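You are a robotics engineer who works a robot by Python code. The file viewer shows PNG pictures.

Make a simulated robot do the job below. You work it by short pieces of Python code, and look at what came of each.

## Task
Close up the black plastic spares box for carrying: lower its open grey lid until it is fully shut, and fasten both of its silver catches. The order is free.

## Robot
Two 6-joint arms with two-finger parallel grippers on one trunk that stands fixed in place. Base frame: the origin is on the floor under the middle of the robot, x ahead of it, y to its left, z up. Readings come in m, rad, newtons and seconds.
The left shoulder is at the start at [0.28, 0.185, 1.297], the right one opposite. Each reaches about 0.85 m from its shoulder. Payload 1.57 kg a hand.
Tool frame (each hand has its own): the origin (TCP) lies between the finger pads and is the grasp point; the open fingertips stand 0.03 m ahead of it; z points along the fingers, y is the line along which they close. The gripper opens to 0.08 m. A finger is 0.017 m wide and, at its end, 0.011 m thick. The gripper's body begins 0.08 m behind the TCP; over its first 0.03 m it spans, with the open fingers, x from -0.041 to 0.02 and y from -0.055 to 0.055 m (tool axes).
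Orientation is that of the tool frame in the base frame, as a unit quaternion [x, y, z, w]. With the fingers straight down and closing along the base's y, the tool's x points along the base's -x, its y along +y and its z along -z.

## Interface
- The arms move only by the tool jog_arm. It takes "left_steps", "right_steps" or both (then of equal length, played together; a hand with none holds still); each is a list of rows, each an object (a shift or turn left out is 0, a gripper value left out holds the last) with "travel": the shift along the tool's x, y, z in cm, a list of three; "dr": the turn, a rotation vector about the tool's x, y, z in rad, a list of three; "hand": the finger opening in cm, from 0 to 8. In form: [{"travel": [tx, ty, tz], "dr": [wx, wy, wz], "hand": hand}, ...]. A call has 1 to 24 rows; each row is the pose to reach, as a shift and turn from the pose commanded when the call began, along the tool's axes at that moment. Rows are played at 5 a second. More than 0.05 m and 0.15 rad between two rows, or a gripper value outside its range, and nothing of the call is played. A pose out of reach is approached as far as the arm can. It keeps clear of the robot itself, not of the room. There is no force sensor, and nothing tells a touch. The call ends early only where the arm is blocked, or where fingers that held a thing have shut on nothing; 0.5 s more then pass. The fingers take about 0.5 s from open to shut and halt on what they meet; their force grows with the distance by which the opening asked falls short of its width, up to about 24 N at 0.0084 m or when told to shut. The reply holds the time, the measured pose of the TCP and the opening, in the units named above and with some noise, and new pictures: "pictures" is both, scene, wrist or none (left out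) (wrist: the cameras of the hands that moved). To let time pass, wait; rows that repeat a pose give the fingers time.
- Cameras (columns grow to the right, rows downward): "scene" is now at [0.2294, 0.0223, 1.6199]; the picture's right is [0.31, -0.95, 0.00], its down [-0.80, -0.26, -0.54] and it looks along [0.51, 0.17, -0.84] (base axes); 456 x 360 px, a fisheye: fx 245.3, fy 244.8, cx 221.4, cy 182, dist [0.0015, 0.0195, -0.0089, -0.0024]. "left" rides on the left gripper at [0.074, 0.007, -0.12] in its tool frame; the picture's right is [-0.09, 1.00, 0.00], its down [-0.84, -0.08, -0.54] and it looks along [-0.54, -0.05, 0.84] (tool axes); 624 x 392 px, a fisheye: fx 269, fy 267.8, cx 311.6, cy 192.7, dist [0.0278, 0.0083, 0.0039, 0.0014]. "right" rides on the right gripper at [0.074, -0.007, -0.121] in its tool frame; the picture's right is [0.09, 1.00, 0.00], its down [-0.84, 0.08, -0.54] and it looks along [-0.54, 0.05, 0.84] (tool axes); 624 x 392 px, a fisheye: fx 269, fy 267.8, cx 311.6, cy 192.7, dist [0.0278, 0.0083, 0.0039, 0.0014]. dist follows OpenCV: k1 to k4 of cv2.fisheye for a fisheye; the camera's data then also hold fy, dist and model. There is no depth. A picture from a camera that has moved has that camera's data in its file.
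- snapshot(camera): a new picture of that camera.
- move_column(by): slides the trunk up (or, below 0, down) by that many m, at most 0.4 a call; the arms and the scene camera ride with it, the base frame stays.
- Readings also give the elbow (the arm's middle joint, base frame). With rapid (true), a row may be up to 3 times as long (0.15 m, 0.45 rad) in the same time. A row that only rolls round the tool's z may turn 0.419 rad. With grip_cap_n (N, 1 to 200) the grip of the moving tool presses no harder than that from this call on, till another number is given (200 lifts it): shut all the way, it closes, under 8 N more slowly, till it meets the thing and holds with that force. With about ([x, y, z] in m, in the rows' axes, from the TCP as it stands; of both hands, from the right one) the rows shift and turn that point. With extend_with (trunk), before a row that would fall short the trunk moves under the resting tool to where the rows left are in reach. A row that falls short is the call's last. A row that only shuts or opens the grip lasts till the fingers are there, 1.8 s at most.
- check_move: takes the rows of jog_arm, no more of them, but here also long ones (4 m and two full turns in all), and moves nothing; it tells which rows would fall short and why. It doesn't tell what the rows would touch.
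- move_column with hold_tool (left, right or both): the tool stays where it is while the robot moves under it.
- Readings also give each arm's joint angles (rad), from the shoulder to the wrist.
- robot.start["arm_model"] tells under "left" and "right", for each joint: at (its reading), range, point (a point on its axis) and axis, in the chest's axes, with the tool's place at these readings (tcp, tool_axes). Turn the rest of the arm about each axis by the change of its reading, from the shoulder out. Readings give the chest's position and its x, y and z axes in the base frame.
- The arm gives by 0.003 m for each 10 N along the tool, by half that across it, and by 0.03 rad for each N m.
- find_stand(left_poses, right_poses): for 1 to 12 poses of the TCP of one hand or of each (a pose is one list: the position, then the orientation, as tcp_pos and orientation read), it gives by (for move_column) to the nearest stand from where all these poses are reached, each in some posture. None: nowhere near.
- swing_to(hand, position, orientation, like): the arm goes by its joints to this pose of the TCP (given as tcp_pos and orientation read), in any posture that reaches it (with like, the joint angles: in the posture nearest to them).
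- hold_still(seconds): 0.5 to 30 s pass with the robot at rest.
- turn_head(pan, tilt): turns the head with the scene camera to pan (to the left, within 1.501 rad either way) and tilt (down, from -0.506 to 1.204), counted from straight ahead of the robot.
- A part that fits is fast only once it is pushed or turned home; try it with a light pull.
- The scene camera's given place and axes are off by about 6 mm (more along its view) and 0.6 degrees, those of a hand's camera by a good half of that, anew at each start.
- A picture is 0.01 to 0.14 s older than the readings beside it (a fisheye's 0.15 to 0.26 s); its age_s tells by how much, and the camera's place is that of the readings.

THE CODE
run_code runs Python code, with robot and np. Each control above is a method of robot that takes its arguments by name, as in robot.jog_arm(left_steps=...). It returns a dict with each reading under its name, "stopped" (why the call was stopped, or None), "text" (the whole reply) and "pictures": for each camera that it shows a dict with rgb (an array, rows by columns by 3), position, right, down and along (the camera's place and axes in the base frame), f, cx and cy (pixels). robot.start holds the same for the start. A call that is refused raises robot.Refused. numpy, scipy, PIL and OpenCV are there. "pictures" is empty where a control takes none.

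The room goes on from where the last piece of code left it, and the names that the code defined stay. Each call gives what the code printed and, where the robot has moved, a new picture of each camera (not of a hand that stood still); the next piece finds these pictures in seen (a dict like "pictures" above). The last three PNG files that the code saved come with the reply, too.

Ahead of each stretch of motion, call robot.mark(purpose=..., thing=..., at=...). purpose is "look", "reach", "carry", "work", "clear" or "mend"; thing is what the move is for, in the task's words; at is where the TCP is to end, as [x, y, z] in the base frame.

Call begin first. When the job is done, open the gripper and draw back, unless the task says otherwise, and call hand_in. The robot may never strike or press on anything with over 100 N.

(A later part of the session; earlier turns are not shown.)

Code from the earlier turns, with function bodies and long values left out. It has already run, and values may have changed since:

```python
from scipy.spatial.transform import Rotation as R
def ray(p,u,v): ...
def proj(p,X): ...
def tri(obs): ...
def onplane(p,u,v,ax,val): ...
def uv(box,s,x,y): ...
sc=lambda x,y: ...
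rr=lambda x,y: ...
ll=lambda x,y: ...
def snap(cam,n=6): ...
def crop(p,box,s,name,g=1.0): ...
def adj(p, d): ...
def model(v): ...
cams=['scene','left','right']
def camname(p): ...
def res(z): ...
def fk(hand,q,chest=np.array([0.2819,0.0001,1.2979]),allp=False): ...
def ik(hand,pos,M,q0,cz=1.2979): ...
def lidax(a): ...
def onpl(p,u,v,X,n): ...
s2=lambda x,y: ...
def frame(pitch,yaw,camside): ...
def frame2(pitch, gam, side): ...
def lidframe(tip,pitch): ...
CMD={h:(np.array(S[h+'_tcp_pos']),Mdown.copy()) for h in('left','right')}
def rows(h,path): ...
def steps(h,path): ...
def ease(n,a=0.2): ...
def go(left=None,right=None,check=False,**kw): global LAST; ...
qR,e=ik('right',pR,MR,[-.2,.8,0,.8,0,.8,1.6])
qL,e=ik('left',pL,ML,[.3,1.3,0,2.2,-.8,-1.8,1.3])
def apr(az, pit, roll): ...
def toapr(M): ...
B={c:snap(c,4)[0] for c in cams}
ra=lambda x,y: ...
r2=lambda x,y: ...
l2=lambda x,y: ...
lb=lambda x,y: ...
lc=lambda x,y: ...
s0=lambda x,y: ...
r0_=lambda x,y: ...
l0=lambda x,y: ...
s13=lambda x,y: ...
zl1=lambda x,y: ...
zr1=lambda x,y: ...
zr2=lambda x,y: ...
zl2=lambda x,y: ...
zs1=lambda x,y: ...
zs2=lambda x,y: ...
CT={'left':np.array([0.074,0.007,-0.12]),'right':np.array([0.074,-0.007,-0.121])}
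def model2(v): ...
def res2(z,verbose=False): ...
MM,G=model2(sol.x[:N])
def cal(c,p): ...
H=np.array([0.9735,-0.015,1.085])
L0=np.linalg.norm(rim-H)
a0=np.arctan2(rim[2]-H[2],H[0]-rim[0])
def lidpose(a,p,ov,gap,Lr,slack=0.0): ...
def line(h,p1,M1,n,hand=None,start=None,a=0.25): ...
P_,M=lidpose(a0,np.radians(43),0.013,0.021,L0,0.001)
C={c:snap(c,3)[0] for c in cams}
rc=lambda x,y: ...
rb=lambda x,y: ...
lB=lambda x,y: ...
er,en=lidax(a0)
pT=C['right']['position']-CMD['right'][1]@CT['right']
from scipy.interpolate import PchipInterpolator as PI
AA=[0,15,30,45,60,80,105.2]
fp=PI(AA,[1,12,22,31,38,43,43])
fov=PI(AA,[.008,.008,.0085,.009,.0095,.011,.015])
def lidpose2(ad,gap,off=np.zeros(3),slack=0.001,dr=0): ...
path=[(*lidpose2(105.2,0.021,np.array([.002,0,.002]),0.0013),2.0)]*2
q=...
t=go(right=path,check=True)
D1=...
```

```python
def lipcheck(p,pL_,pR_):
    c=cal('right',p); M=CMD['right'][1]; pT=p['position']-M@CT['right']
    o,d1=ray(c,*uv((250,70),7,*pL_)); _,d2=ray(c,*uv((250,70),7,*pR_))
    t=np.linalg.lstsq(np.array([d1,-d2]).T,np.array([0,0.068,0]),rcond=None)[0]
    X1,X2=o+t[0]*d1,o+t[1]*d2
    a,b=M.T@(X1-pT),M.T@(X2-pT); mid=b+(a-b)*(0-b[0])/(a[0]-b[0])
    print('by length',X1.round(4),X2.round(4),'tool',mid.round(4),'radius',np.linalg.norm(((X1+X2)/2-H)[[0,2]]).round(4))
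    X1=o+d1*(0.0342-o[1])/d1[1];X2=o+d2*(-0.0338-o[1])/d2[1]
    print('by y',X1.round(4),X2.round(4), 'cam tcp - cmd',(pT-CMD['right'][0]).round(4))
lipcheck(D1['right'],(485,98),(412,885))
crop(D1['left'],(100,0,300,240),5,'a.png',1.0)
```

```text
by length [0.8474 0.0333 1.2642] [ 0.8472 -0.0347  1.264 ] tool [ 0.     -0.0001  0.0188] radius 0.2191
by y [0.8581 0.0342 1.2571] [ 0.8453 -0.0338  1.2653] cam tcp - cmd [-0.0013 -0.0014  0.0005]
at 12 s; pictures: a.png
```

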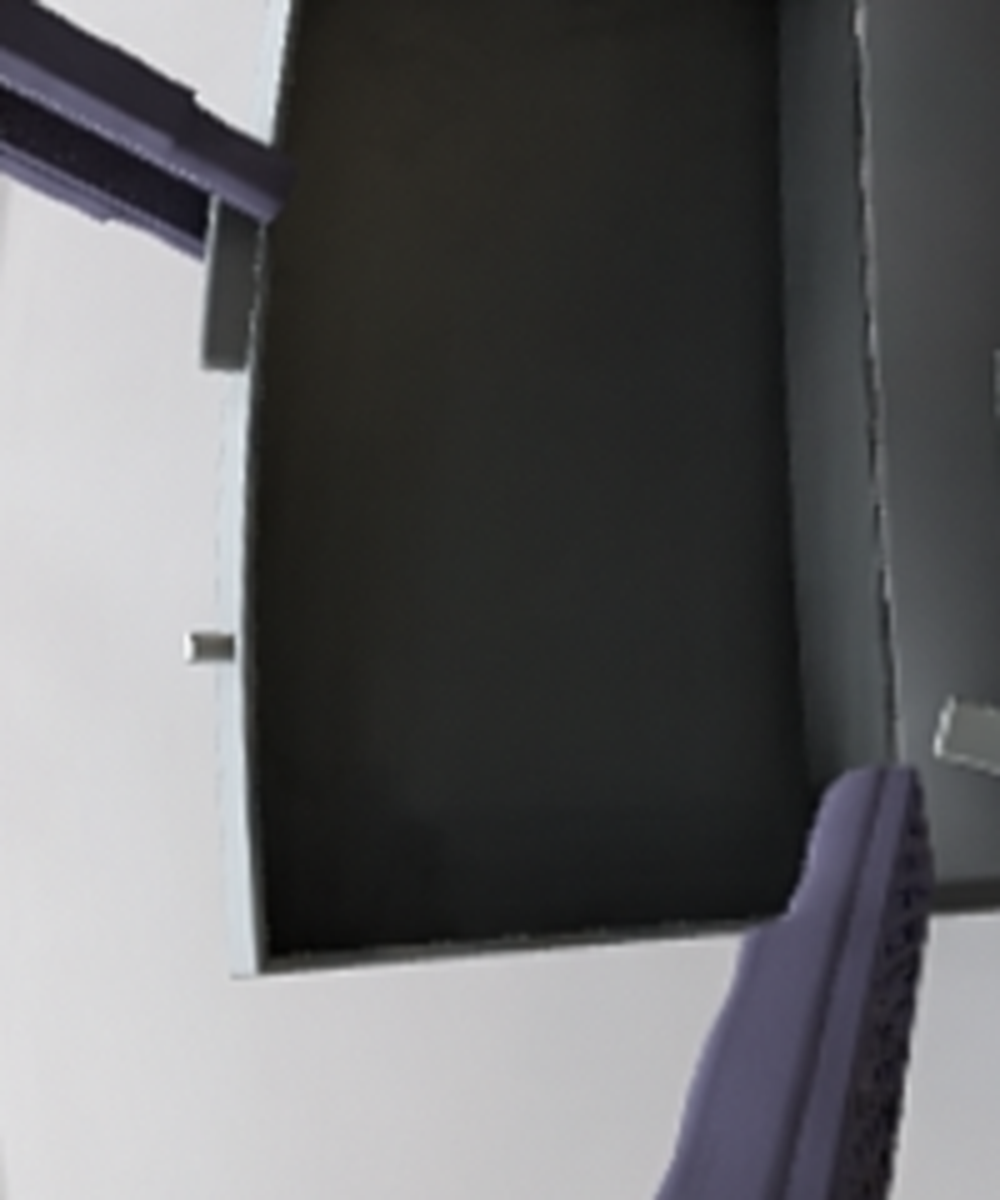

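```python
path=[]
for s in ease(15,0.25):
    ad=55+(8-55)*s
    gap=0.021+(0.014-0.021)*min(1,s/0.8)
    hand=2.0 if s<.2 else (1.65 if s<.6 else 1.3)
    path.append((*lidpose2(ad,gap,np.array([.001,0,.001]),0.0013),hand))
for w in path[1::2]:
    q,e=ik('right',w[0],w[1],q); print((w[0]+.03*w[1][:,2]).round(4),q.round(2),round(e,4))
print(steps('right',path)); t=go(right=path,check=True); print(t)
if 'every row' in t:
    robot.mark(purpose='work',thing='grey lid: lower it',at=[float(v) for v in path[-1][0]])
    r=go(right=path)
    D2={c:snap(c,3)[0] for c in cams}
    crop(D2['right'],(250,70,390,230),7,'a.png'); crop(D2['left'],(180,0,380,200),5,'b.png')
```

```text
[ 0.8507 -0.015   1.2527] [-0.29  0.4   0.    2.   -0.   -0.24  1.74] 0.0
[ 0.8318 -0.015   1.2374] [-0.3   0.41  0.    2.13 -0.   -0.43  1.73] 0.0
[ 0.8109 -0.015   1.2155] [-0.31  0.45  0.    2.27 -0.   -0.7   1.71] 0.0
[ 0.7936 -0.015   1.1908] [-0.32  0.56  0.    2.37 -0.   -0.99  1.69] 0.0
[ 0.7799 -0.015   1.1638] [-0.33  0.72  0.    2.41 -0.   -1.29  1.66] 0.0
[ 0.7708 -0.015   1.1358] [-0.33  0.9   0.    2.4  -0.   -1.56  1.63] 0.0
[ 0.7676 -0.015   1.1196] [-0.34  1.01  0.    2.37 -0.   -1.69  1.61] 0.0
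(np.float64(0.01652936196059459), 0.0501913577615711)
every row is in reach
right pos [0.7395, -0.0245, 1.1221] err mm [0.4 0.3 1.1] rot err [ 0.001  0.001 -0.001] open 0.0132 q [-0.333, 1.021, 0.0, 2.367, -0.003, -1.7, 1.611]
stopped None clock 15.5 chest [0.2818, 0.0001, 1.2979]
at 16 s; pictures: scene, right, a.png, b.png
```

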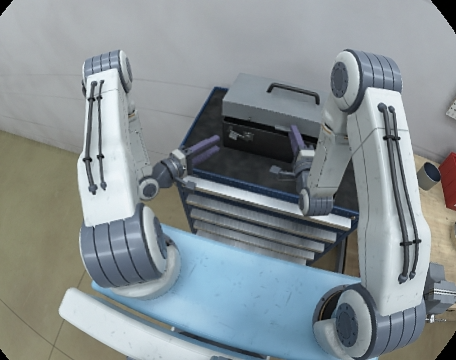

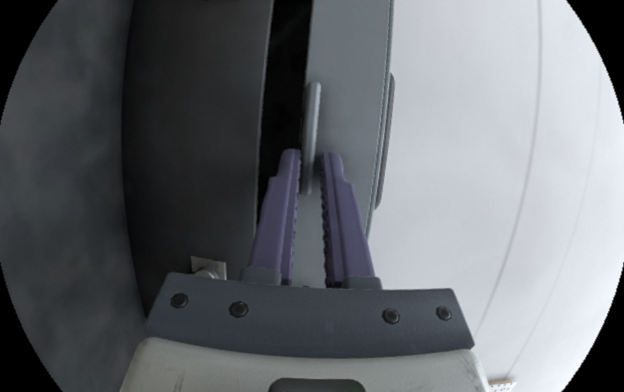

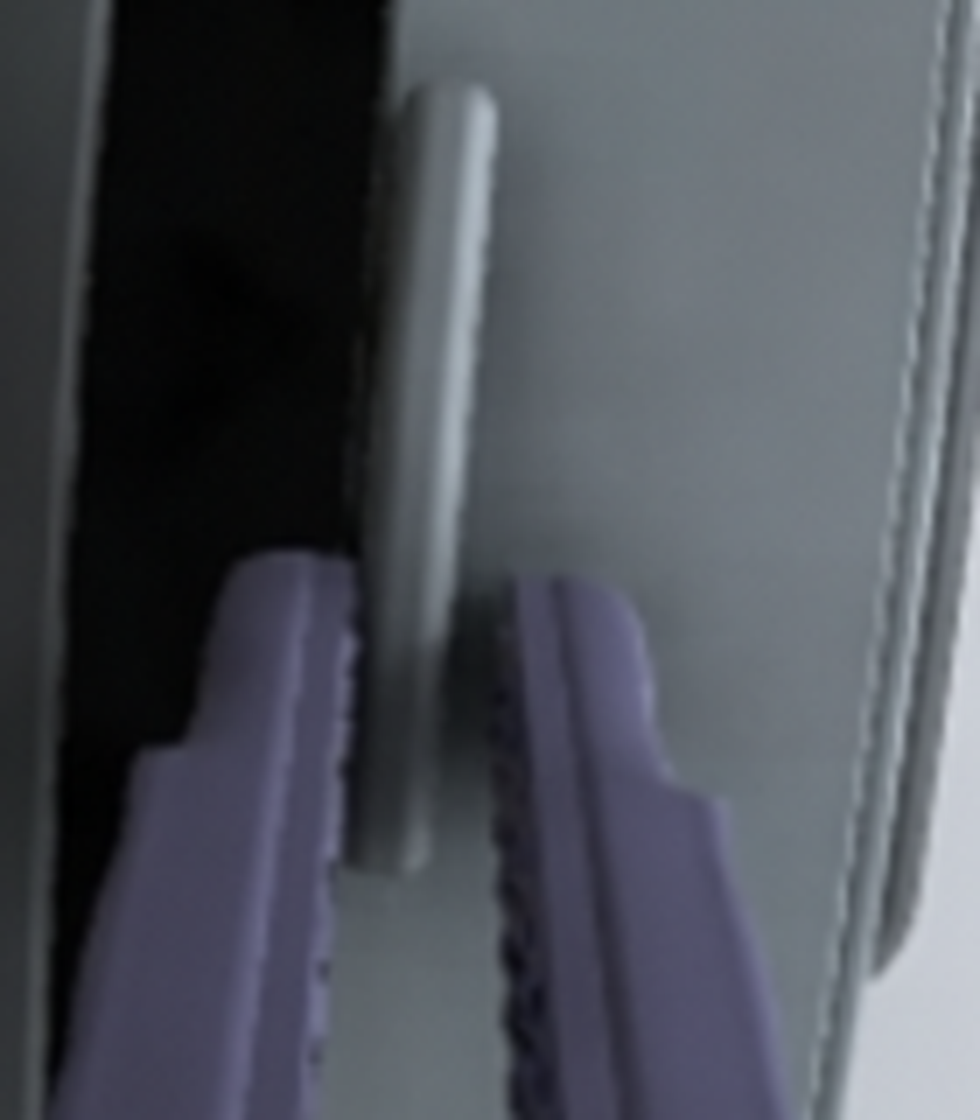

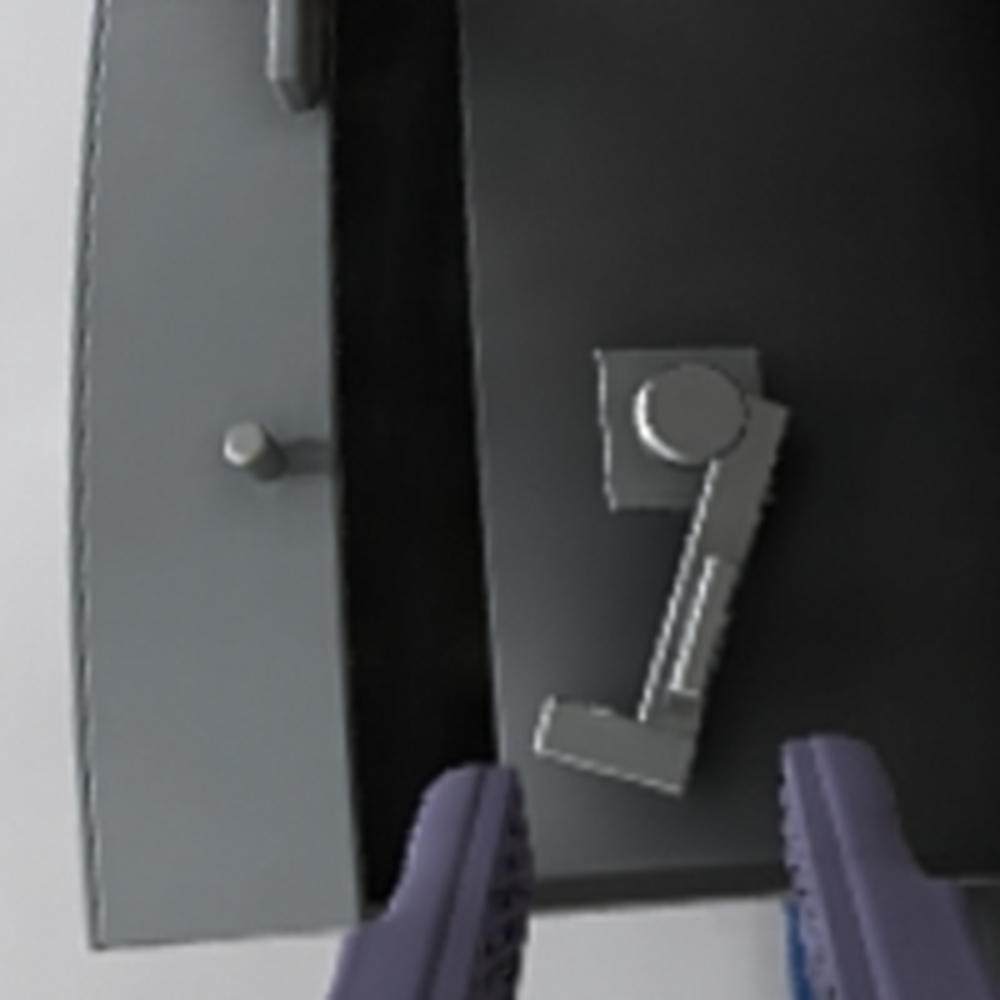

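```python
lipcheck(D2['right'],(462,88),(405,872))
cr=cal('right',D2['right']); cl=cal('left',D2['left'])
print(tri([(cr,*uv((250,70),7,462,88)),(cl,*uv((180,0),5,282,80))]))
for k,(x,y),xx in[('pin tip',(243,444),0.758),('pin base',(264,459),0.771),('lid rim',(336,450),.769),('box rim',(483,450),.768),('piv',(697,413),.759),('lipbase',(307,108),.770),('barb in',(648,718),.760),('barb in2',(557,697),.760),('barb out',(683,796),.76),('tab1',(718,560),.7365),('tab2',(683,692),.7365)]:
    print(k,onplane(cl,*uv((180,0),5,x,y),0,xx).round(4))
print('box rim',onplane(cr,*uv((250,70),7,65,560),0,.768).round(4),'lid rim',onplane(cr,*uv((250,70),7,388,20),0,.769).round(4))
crop(D2['right'],(180,240,240,300),12,'a.png',.7); crop(D2['scene'],(255,95,335,165),12,'b.png',.8)
```

```text
by length [0.757  0.0332 1.1173] [ 0.7571 -0.0348  1.1182] tool [ 0.     -0.0006  0.0195] radius 0.2189
by y [0.7627 0.0342 1.1168] [ 0.7531 -0.0338  1.1185] cam tcp - cmd [-0.0003 -0.0017 -0.0003]
(array([0.76133786, 0.03389673, 1.11669749]), [array([-0.4,  0.1]), array([-0.2,  0.1])])
pin tip [0.758  0.1133 1.1239]
pin base [0.771  0.1117 1.1225]
lid rim [0.769  0.1123 1.1087]
box rim [0.768  0.1152 1.0818]
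piv [0.759  0.1138 1.0435]
lipbase [0.77   0.0354 1.1128]
barb in [0.76   0.1688 1.0569]
barb in2 [0.76   0.1639 1.0722]
barb out [0.76   0.1828 1.0521]
tab1 [0.7365 0.1476 1.0461]
tab2 [0.7365 0.1685 1.0535]
box rim [ 0.768  -0.0109  1.0829] lid rim [0.769  0.0412 1.109 ]
at 16 s; pictures: a.png, b.png
```

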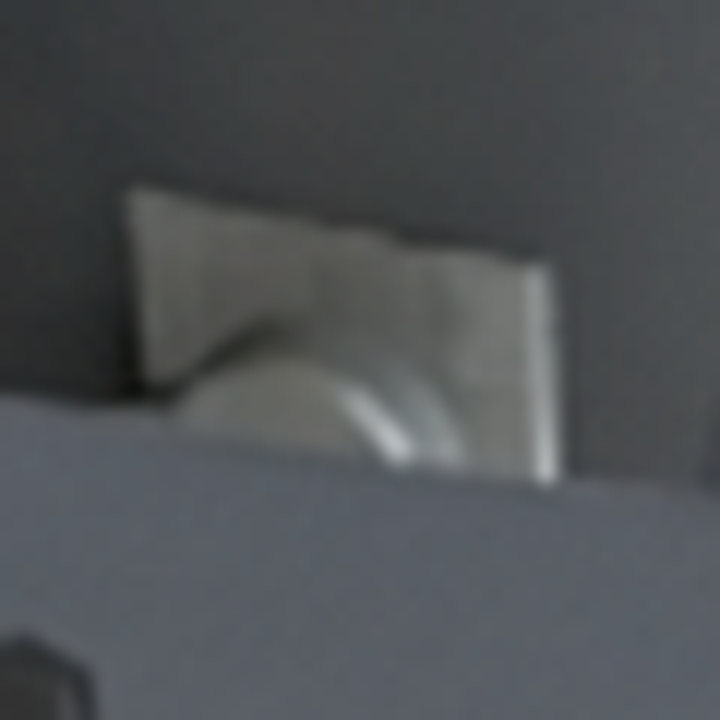

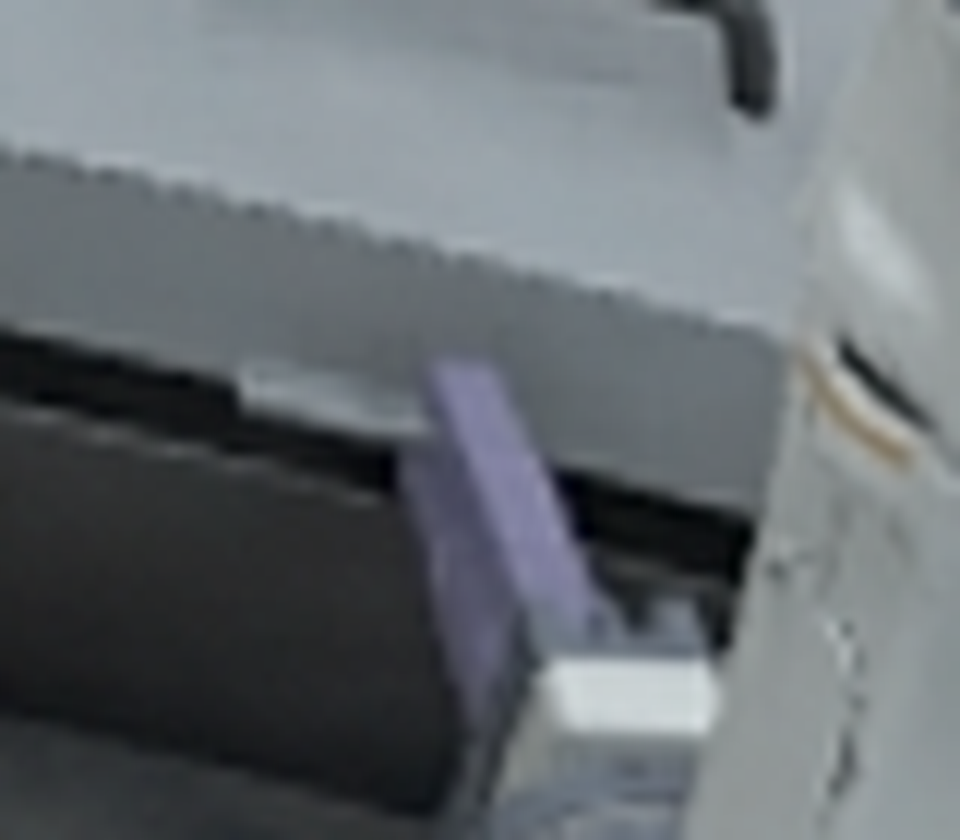

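```python
path=[]
for s in ease(8,0.4):
    path.append((*lidpose2(8*(1-s),0.014,np.array([.001-0.003*min(1,s/0.4),0,.001-0.003*s]),0.0013),None))
print([(w[0]+.03*w[1][:,2]).round(4) for w in path])
t=go(right=path,check=True); print(t)
if 'every row' in t:
    robot.mark(purpose='work',thing='grey lid: set it fully shut',at=[float(v) for v in path[-1][0]])
    r=go(right=path)
    D3={c:snap(c,3)[0] for c in cams}
    crop(D3['right'],(230,10,390,230),5,'a.png',.8); crop(D3['left'],(180,0,380,200),5,'b.png',.8)
```

```text
[array([ 0.7668, -0.015 ,  1.1165]), array([ 0.7657, -0.015 ,  1.1134]), array([ 0.7639, -0.015 ,  1.1082]), array([ 0.7625, -0.015 ,  1.1014]), array([ 0.7621, -0.015 ,  1.0947]), array([ 0.762 , -0.015 ,  1.0894]), array([ 0.7619, -0.015 ,  1.0862]), array([ 0.7619, -0.015 ,  1.0852])]
every row is in reach
right pos [0.7324, -0.025, 1.0883] err mm [-1.2 -0.   2.6] rot err [ 0.002  0.    -0.001] open 0.0135 q [-0.34, 1.218, 0.0, 2.269, 0.002, -1.901, 1.578]
stopped None clock 17.7 chest [0.2818, 0.0001, 1.298]
at 18 s; pictures: scene, right, a.png, b.png
```

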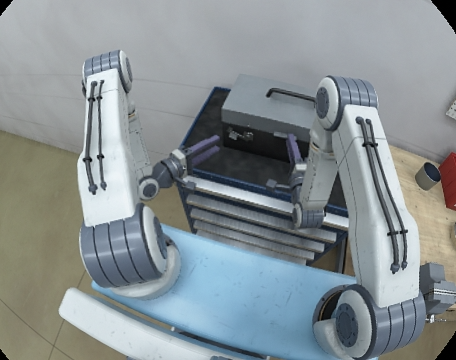

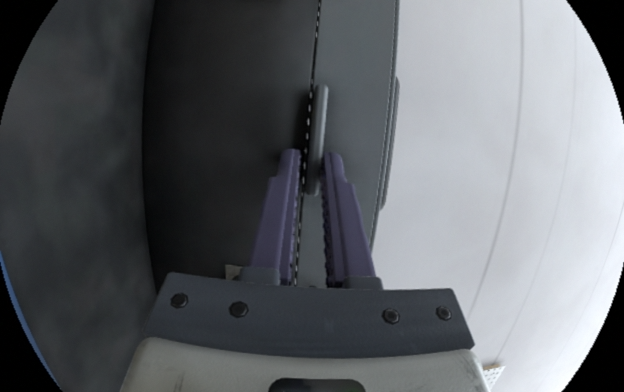

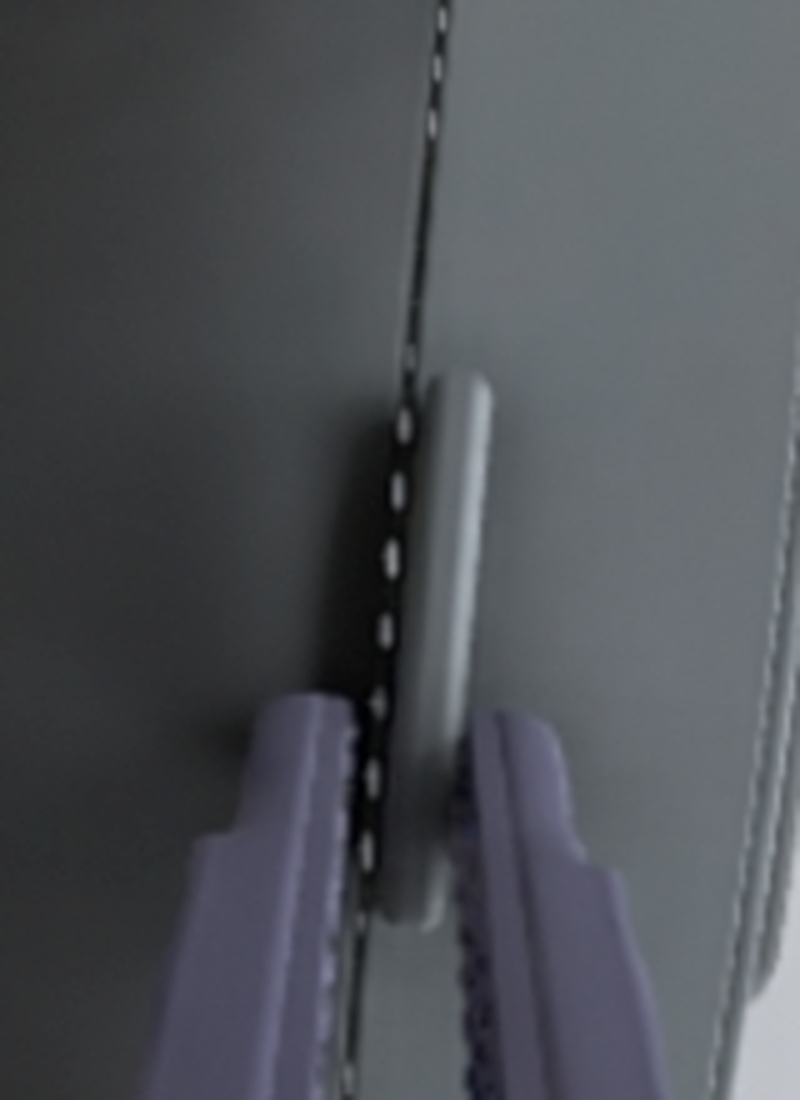

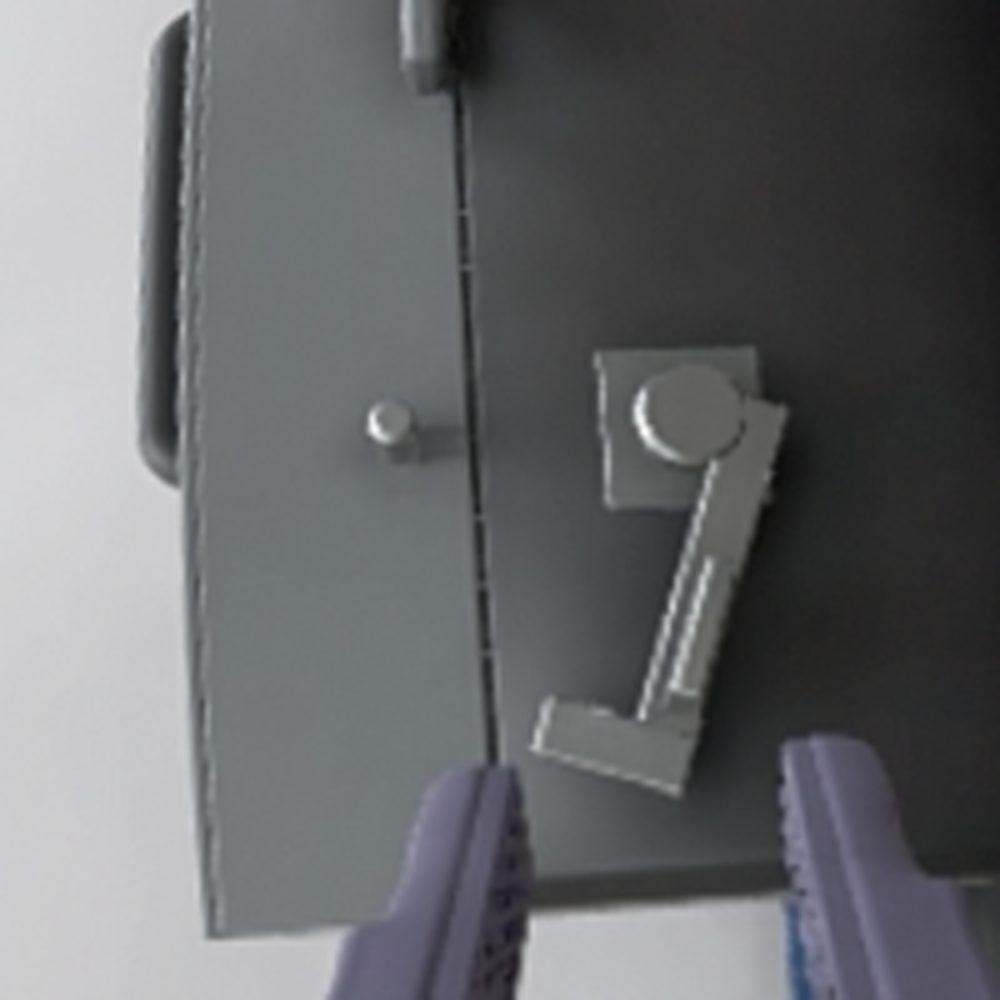

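```python
E={'left':snap('left',10)[0]}
crop(E['left'],(240,60,350,170),10,'a.png',.8)
cl=cal('left',E['left']); print(E['left']['position'],B['left']['position'], E['left']['position']-CMD['left'][1]@CT['left']-CMD['left'][0])
print(LAST['left_tcp_pos'],CMD['left'][0])
```

```text
[0.5268 0.2014 1.0805] [0.5269 0.2014 1.0804] [-0.00120245  0.00298588  0.00136907]
[0.6683, 0.2043, 1.0671] [0.66852826 0.2025     1.06645011]
at 18 s; pictures: a.png
```

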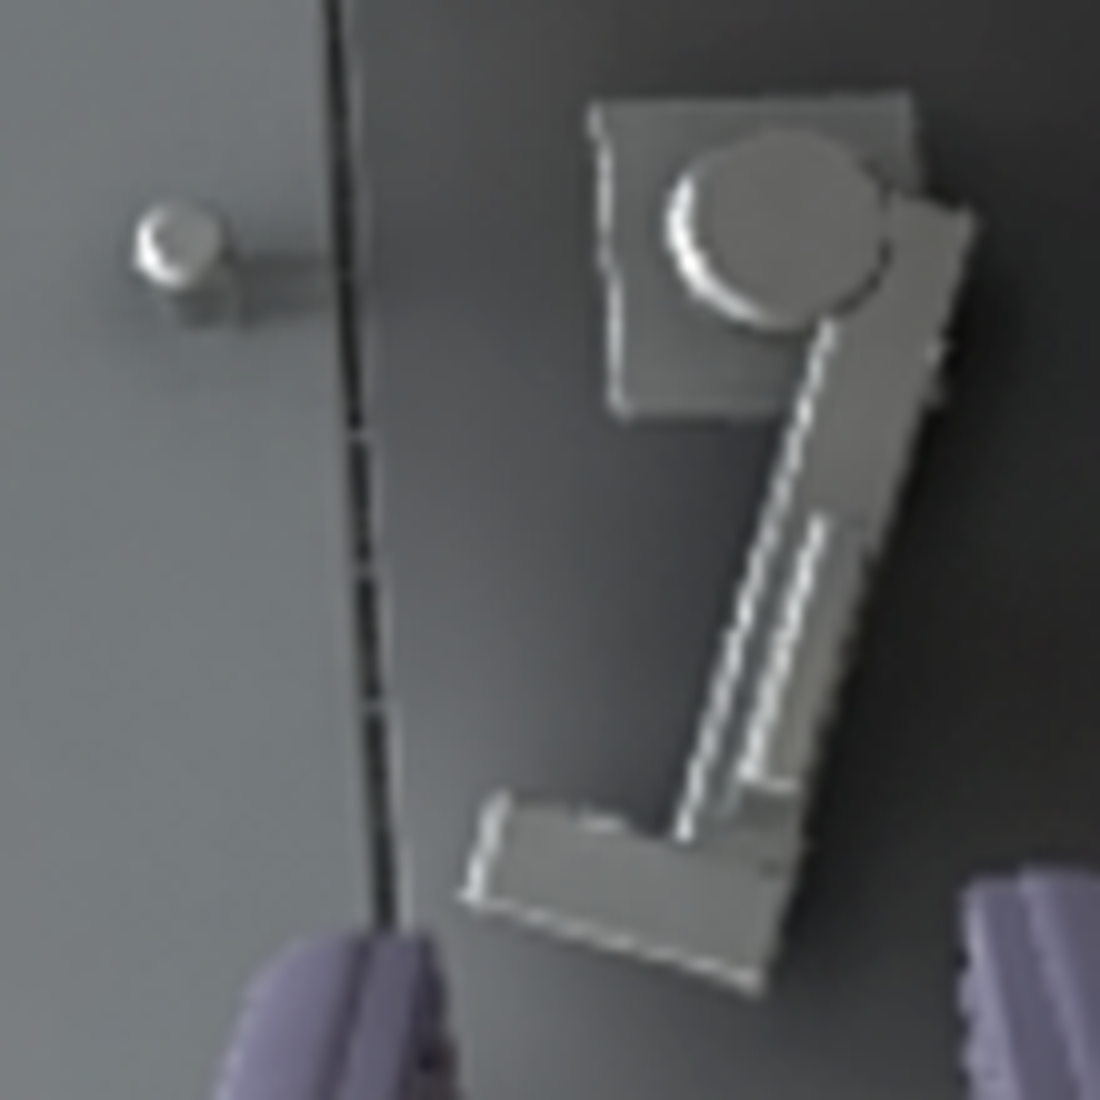

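```python
f=lambda x,y,xx: onplane(cl,*uv((240,60),10,x,y),0,xx)
pv=f(790,225,.757); print('piv',pv.round(4),'plate c',((f(590,102,.766)+f(912,92,.766)+f(612,418,.766)+f(945,408,.766))/4).round(4))
e1,e2=f(975,215,.760),f(762,995,.760); ha=np.arctan2(e2[2]-e1[2],e2[1]-e1[1]); print('angle',np.degrees(ha))
u_=np.array([0,np.cos(ha),np.sin(ha)]); t_=np.array([0,-np.sin(ha),np.cos(ha)])
for k,a in dict(e1=(975,215,.76),e2=(762,995,.76),inn=(693,842,.76),in0=(835,325,.76),barb=(510,795,.76),barbo=(480,905,.76),tab1=(840,520,.7365),tab2=(778,778,.7365),tabb=(755,865,.76)).items():
    X=f(*a); print(k,X.round(4),round((X-pv)@u_,4),round((X-pv)@t_,4))
X=f(180,242,.755); print('pin',X.round(4),(X-pv).round(4),'r',np.linalg.norm(f(135,242,.755)-X).round(4),f(200,283,.768).round(4))
```

```text
piv [0.757  0.1143 1.0441] plate c [0.766  0.1133 1.0451]
angle 20.113090600141085
e1 [0.76   0.1127 1.0267] -0.0075 -0.0158
e2 [0.76   0.1828 1.0524] 0.0672 -0.0158
inn [0.76   0.1691 1.0572] 0.056 -0.0066
in0 [0.76   0.123  1.0405] 0.0069 -0.0064
barb [0.76   0.1638 1.0725] 0.0562 0.0096
barbo [0.76   0.1731 1.0758] 0.0661 0.0095
tab1 [0.7365 0.1474 1.0457] 0.0316 -0.0099
tab2 [0.7365 0.1679 1.0525] 0.0532 -0.0106
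tabb [0.76   0.1715 1.052 ] 0.0564 -0.0123
pin [0.755  0.1129 1.0974] [-0.002  -0.0014  0.0532] r 0.0039 [0.768  0.112  1.0967]
at 18 s; pictures: none, as the robot has not moved
```

```python
OFF={'left':np.array([-0.0007,0.0025,0.001]),'right':np.array([-0.0003,-0.0008,0.0005])}
PV={'left':np.array([0.7485,0.1137,1.0443]),'right':np.array([0.748,-0.1105,1.0443])}
GAM=np.radians(25)
def hookpose(h,deg,back=0.0,r=0.040,t=-0.0103):
    sg=1 if h=='left' else -1
    Rx=R.from_euler('x',sg*np.radians(deg)).as_matrix()
    M=Rx@frame2(0,-sg*GAM,-sg)
    tip=PV[h]+Rx@np.array([0,sg*r,t])-OFF[h]
    return tip-(0.03+back)*M[:,2],M
q=qL
for d in(20,40,60,80,93):
    q,e=ik('left',*hookpose('left',d),q); print(d,q.round(2),round(e,4))
pre=hookpose('left',20,0.025); fin=hookpose('left',20)
def bez(h,mid,end,n,hand,rotfrac=0.75,a=.3):
    p0,M0=CMD[h]; w=R.from_matrix(M0.T@end[1]).as_rotvec(); out=[]
    for s in ease(n,a):
        p=(1-s)**2*p0+2*s*(1-s)*mid+s*s*end[0]
        out.append((p,M0@R.from_rotvec(w*min(1,s/rotfrac)).as_matrix(),hand))
    return out
path=bez('left',pre[0],fin,8,1.8)
print([(w[0]+.03*w[1][:,2]).round(4) for w in path],steps('left',path))
t=go(left=path,check=True); print(t)
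if 'every row' in t:
    robot.mark(purpose='reach',thing='tab of the left silver catch',at=[float(v) for v in path[-1][0]])
    r=go(left=path)
    F={c:snap(c,4)[0] for c in cams}
    crop(F['left'],(230,70,390,230),7,'a.png',.8); crop(F['scene'],(200,105,270,165),14,'b.png',.8)
```

```text
20 [ 0.28  1.25  0.    2.27 -0.69 -1.72  1.01] 0.0
40 [ 0.19  1.1   0.    2.39 -0.51 -1.6   0.75] 0.0
60 [ 0.04  0.97  0.    2.48 -0.25 -1.49  0.49] 0.0
80 [-0.16  0.89  0.    2.5   0.07 -1.39  0.21] 0.0
93 [-0.29  0.87  0.    2.48  0.29 -1.33  0.01] 0.0
[array([0.6966, 0.1856, 1.062 ]), array([0.7034, 0.1801, 1.0595]), array([0.714 , 0.1724, 1.0559]), array([0.724 , 0.1658, 1.0529]), array([0.7335, 0.1603, 1.0504]), array([0.7424, 0.1556, 1.0485]), array([0.7475, 0.1531, 1.0476]), array([0.7492, 0.1523, 1.0473])] (np.float64(0.013672315501095093), 0.09201272614744228)
every row is in reach
left pos [0.7224, 0.1648, 1.0528] err mm [0.4 0.6 1.2] rot err [-0.001  0.002  0.004] open 0.0181 q [0.283, 1.243, 0.0, 2.276, -0.695, -1.716, 1.014]
stopped None clock 19.6 chest [0.2819, 0.0001, 1.2979]
at 20 s; pictures: scene, left, a.png, b.png
```

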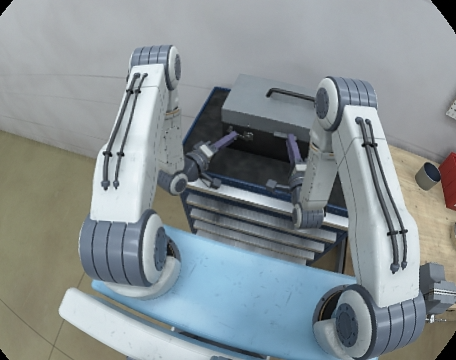

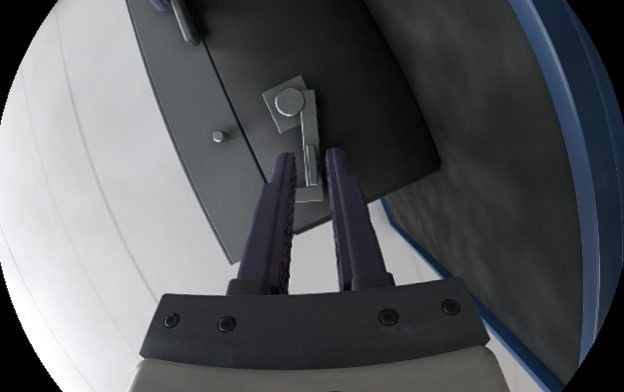

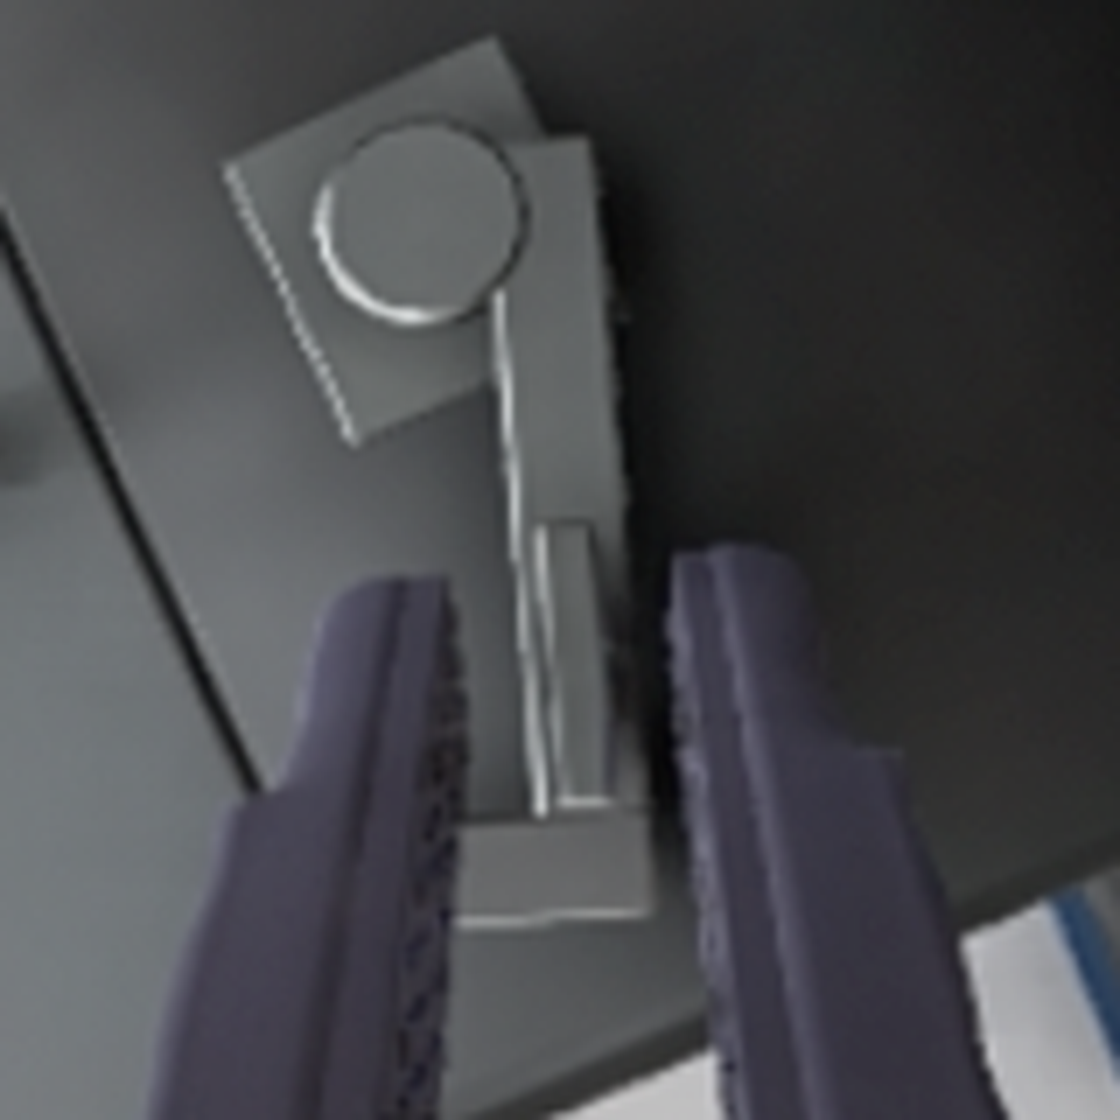

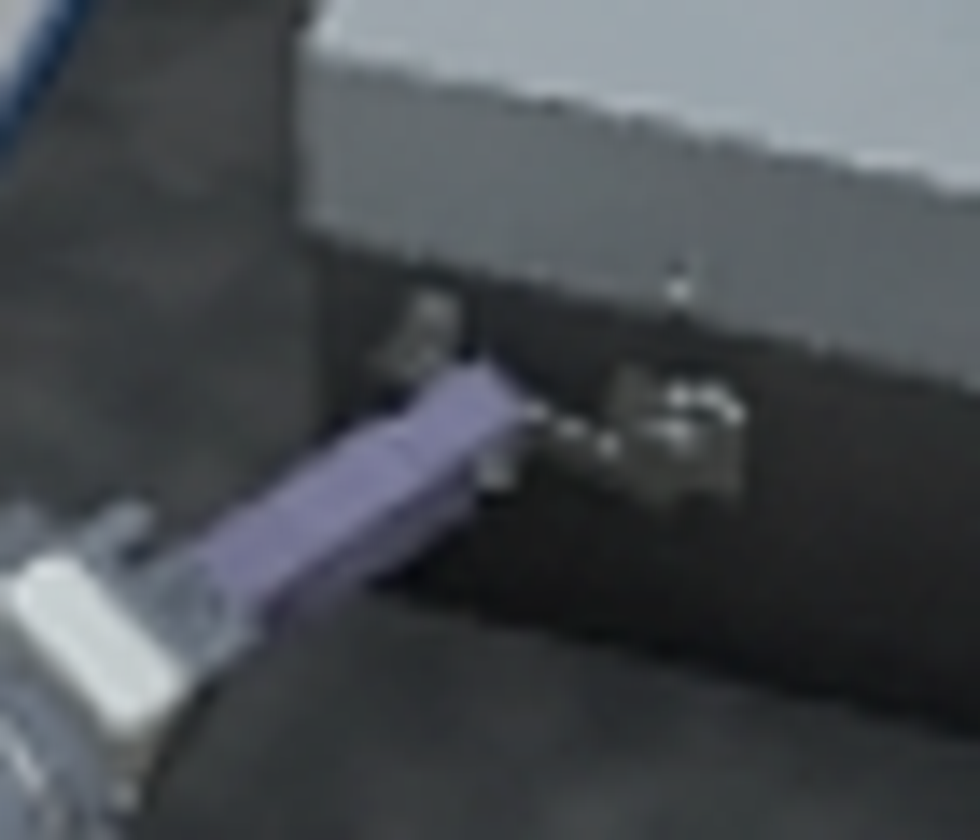

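```python
cF=cal('left',F['left']); M=CMD['left'][1]; pT=F['left']['position']-M@CT['left']; print((pT-CMD['left'][0]).round(4))
for k,a,b,xx in[('piv',(790,225),(424,217),.757),('tab1',(838,518),(568,524),.7365),('tab2',(778,778),(587,797),.7365),('e2',(762,995),(652,913),.76),('e1',(975,215),(592,134),.76),('pl',(912,92),(497,36),.766)]:
    X,e=tri([(cl,*uv((240,60),10,*a)),(cF,*uv((230,70),7,*b))]); Y=onplane(cF,*uv((230,70),7,*b),0,xx)
    print(k,X.round(4),e,Y.round(4),'tool',(M.T@(Y-pT)).round(4))
```

```text
[-0.0007  0.0016  0.0023]
piv [0.761  0.1125 1.0437] [array([-0.3, -0.3]), array([0.5, 0.2])] [0.757  0.1131 1.0439] tool [ 0.033  -0.0086  0.0547]
tab1 [0.7453 0.145  1.0442] [array([0.2, 0.1]), array([-0.3, -0.1])] [0.7365 0.1456 1.0439] tool [0.0139 0.0025 0.0232]
tab2 [0.7416 0.1669 1.052 ] [array([-0.3, -0.2]), array([0.5, 0.1])] [0.7365 0.1662 1.052 ] tool [-0.0061  0.002   0.0139]
e2 [0.765  0.182  1.0524] [array([-0.7, -0.5]), array([1.1, 0.3])] [0.76   0.1808 1.0527] tool [-0.0286  0.0063  0.0293]
e1 [0.7633 0.1113 1.0261] [array([-0.2, -0.1]), array([0.3, 0.1])] [0.76   0.112  1.0265] tool [0.0381 0.0074 0.0604]
pl [0.7664 0.0974 1.0299] [array([-0., -0.]), array([0.1, 0. ])] [0.766  0.0975 1.0299] tool [ 0.0468 -0.0008  0.0711]
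at 20 s; pictures: none, as the robot has not moved
```

```python
path=[(*CMD['left'],0.0)]
for s in ease(13,0.25):
    path.append((*hookpose('left',20+70.5*s),0.0))
print(steps('left',path)); t=go(left=path,check=True); print(t)
if 'every row' in t:
    robot.mark(purpose='work',thing='left silver catch: swing it over its pin',at=[float(v) for v in path[-1][0]])
    r=go(left=path,grip_cap_n=8)
    F2={c:snap(c,4)[0] for c in cams}
    crop(F2['left'],(230,70,390,230),7,'a.png',.7); crop(F2['scene'],(200,105,270,165),14,'b.png',.8)
```

```text
(np.float64(0.006756155524168666), 0.12595230389392173)
every row is in reach
left pos [0.7227, 0.1224, 1.0987] err mm [0.7 1.4 2.6] rot err [-0.004 -0.002  0.003] open 0.0047 q [-0.262, 0.859, 0.0, 2.491, 0.25, -1.337, 0.051]
stopped None clock 23.4 chest [0.2817, 0.0002, 1.298]
at 23 s; pictures: scene, left, a.png, b.png
```

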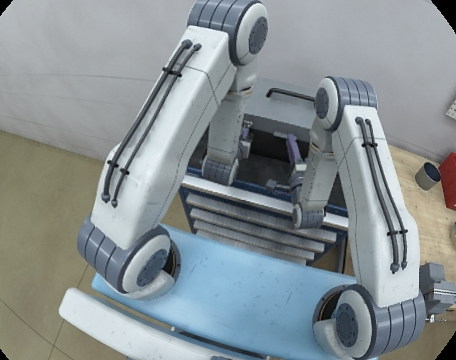

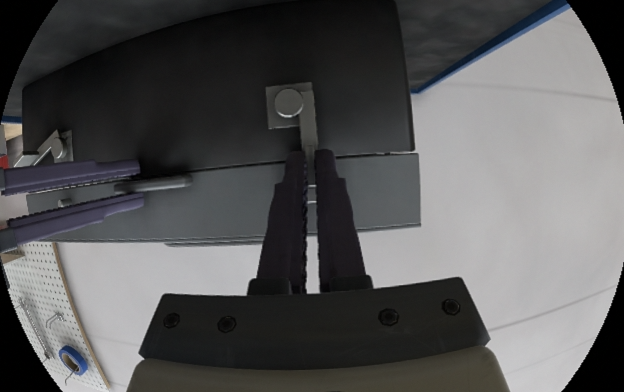

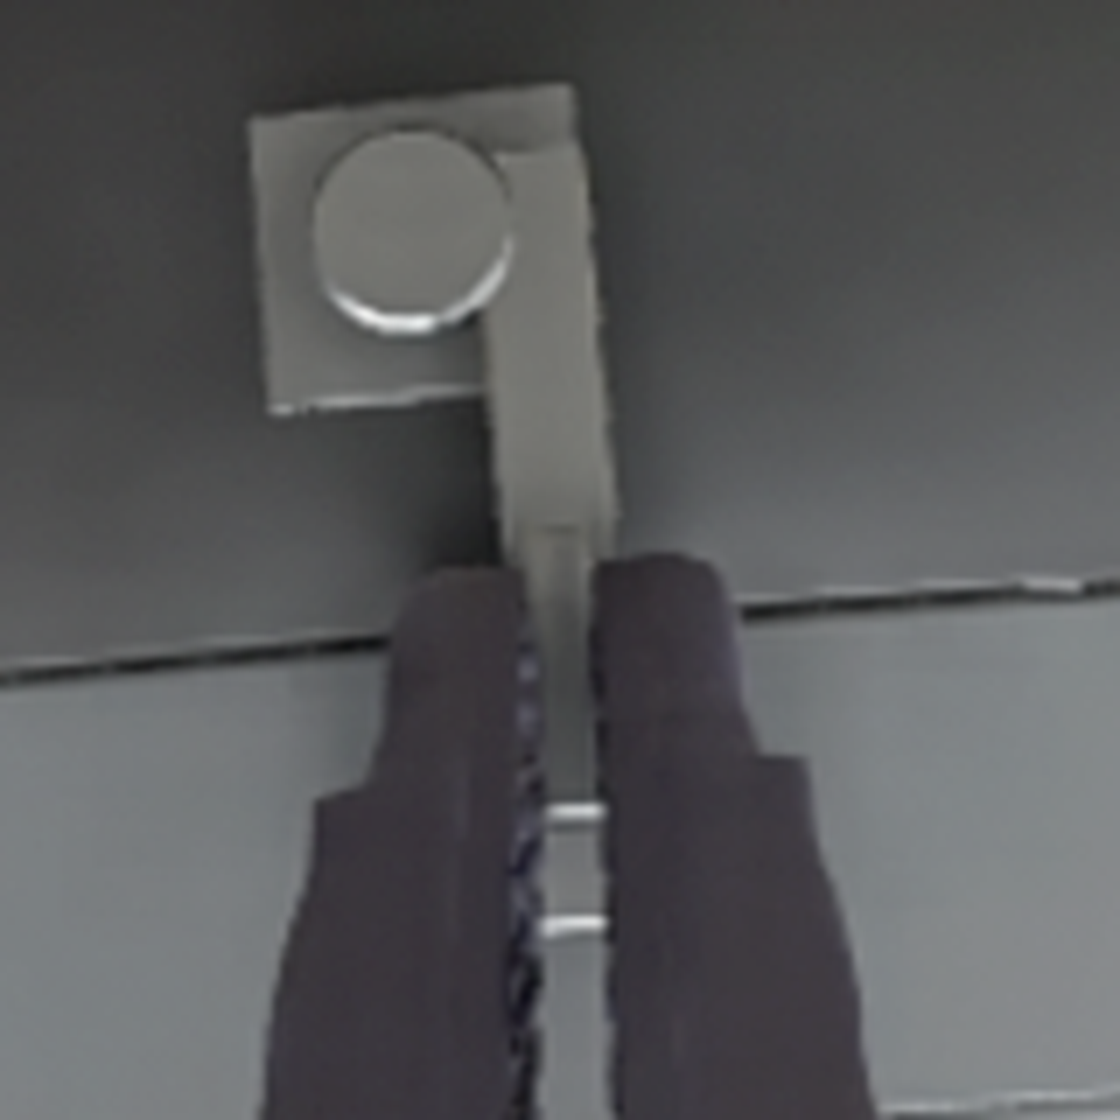

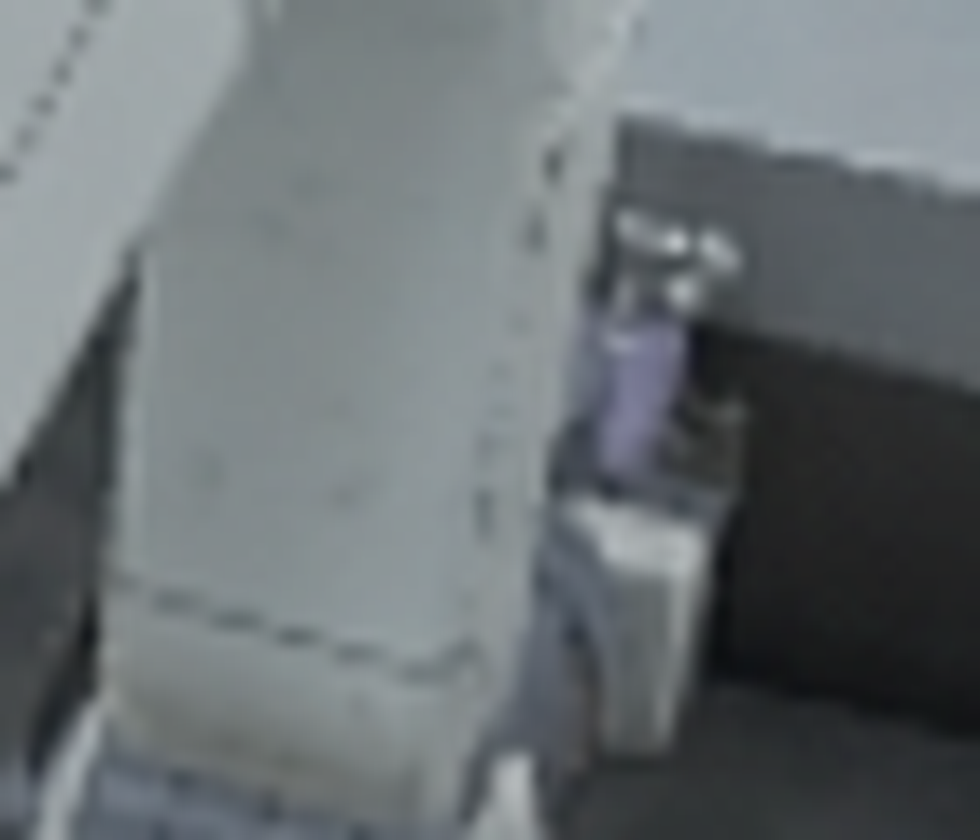

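```python
c2=cal('left',F2['left'])
g=lambda x,y,xx: onplane(c2,*uv((230,70),7,x,y),0,xx)
s1,s2_=g(0,680,.768),g(1000,597,.768); print('seam',s1.round(4),s2_.round(4),np.degrees(np.arctan2(s2_[2]-s1[2],s2_[1]-s1[1])))
pv2=g(414,226,.757); t2=g(577,805,.7365); t1=g(557,527,.7365)
g0=lambda x,y,xx: onplane(cF,*uv((230,70),7,x,y),0,xx)
pv0=g0(424,217,.757); t20=g0(587,797,.7365); t10=g0(568,524,.7365)
an=lambda a,b: np.degrees(np.arctan2(b[2]-a[2],b[1]-a[1]))
print(pv2.round(4),'turned',an(pv2,t2)-an(pv0,t20),an(pv2,t1)-an(pv0,t10),'edge',an(g(583,143,.76),g(620,540,.76)),'edge0',an(g0(592,134,.76),g0(652,913,.76)),'seam0',an(g0(0,212,.768),g0(255,785,.768)))
crop(F2['left'],(0,110,110,230),9,'a.png',.7)
```

```text
seam [0.768  0.0662 1.0847] [0.768  0.1655 1.0864] 0.9920271276892543
[0.757  0.1134 1.0472] turned 70.2635204237561 69.94226503692197 edge 90.42991952000837 edge0 20.823147646948918 seam0 1.0890179822712356
at 23 s; pictures: a.png
```

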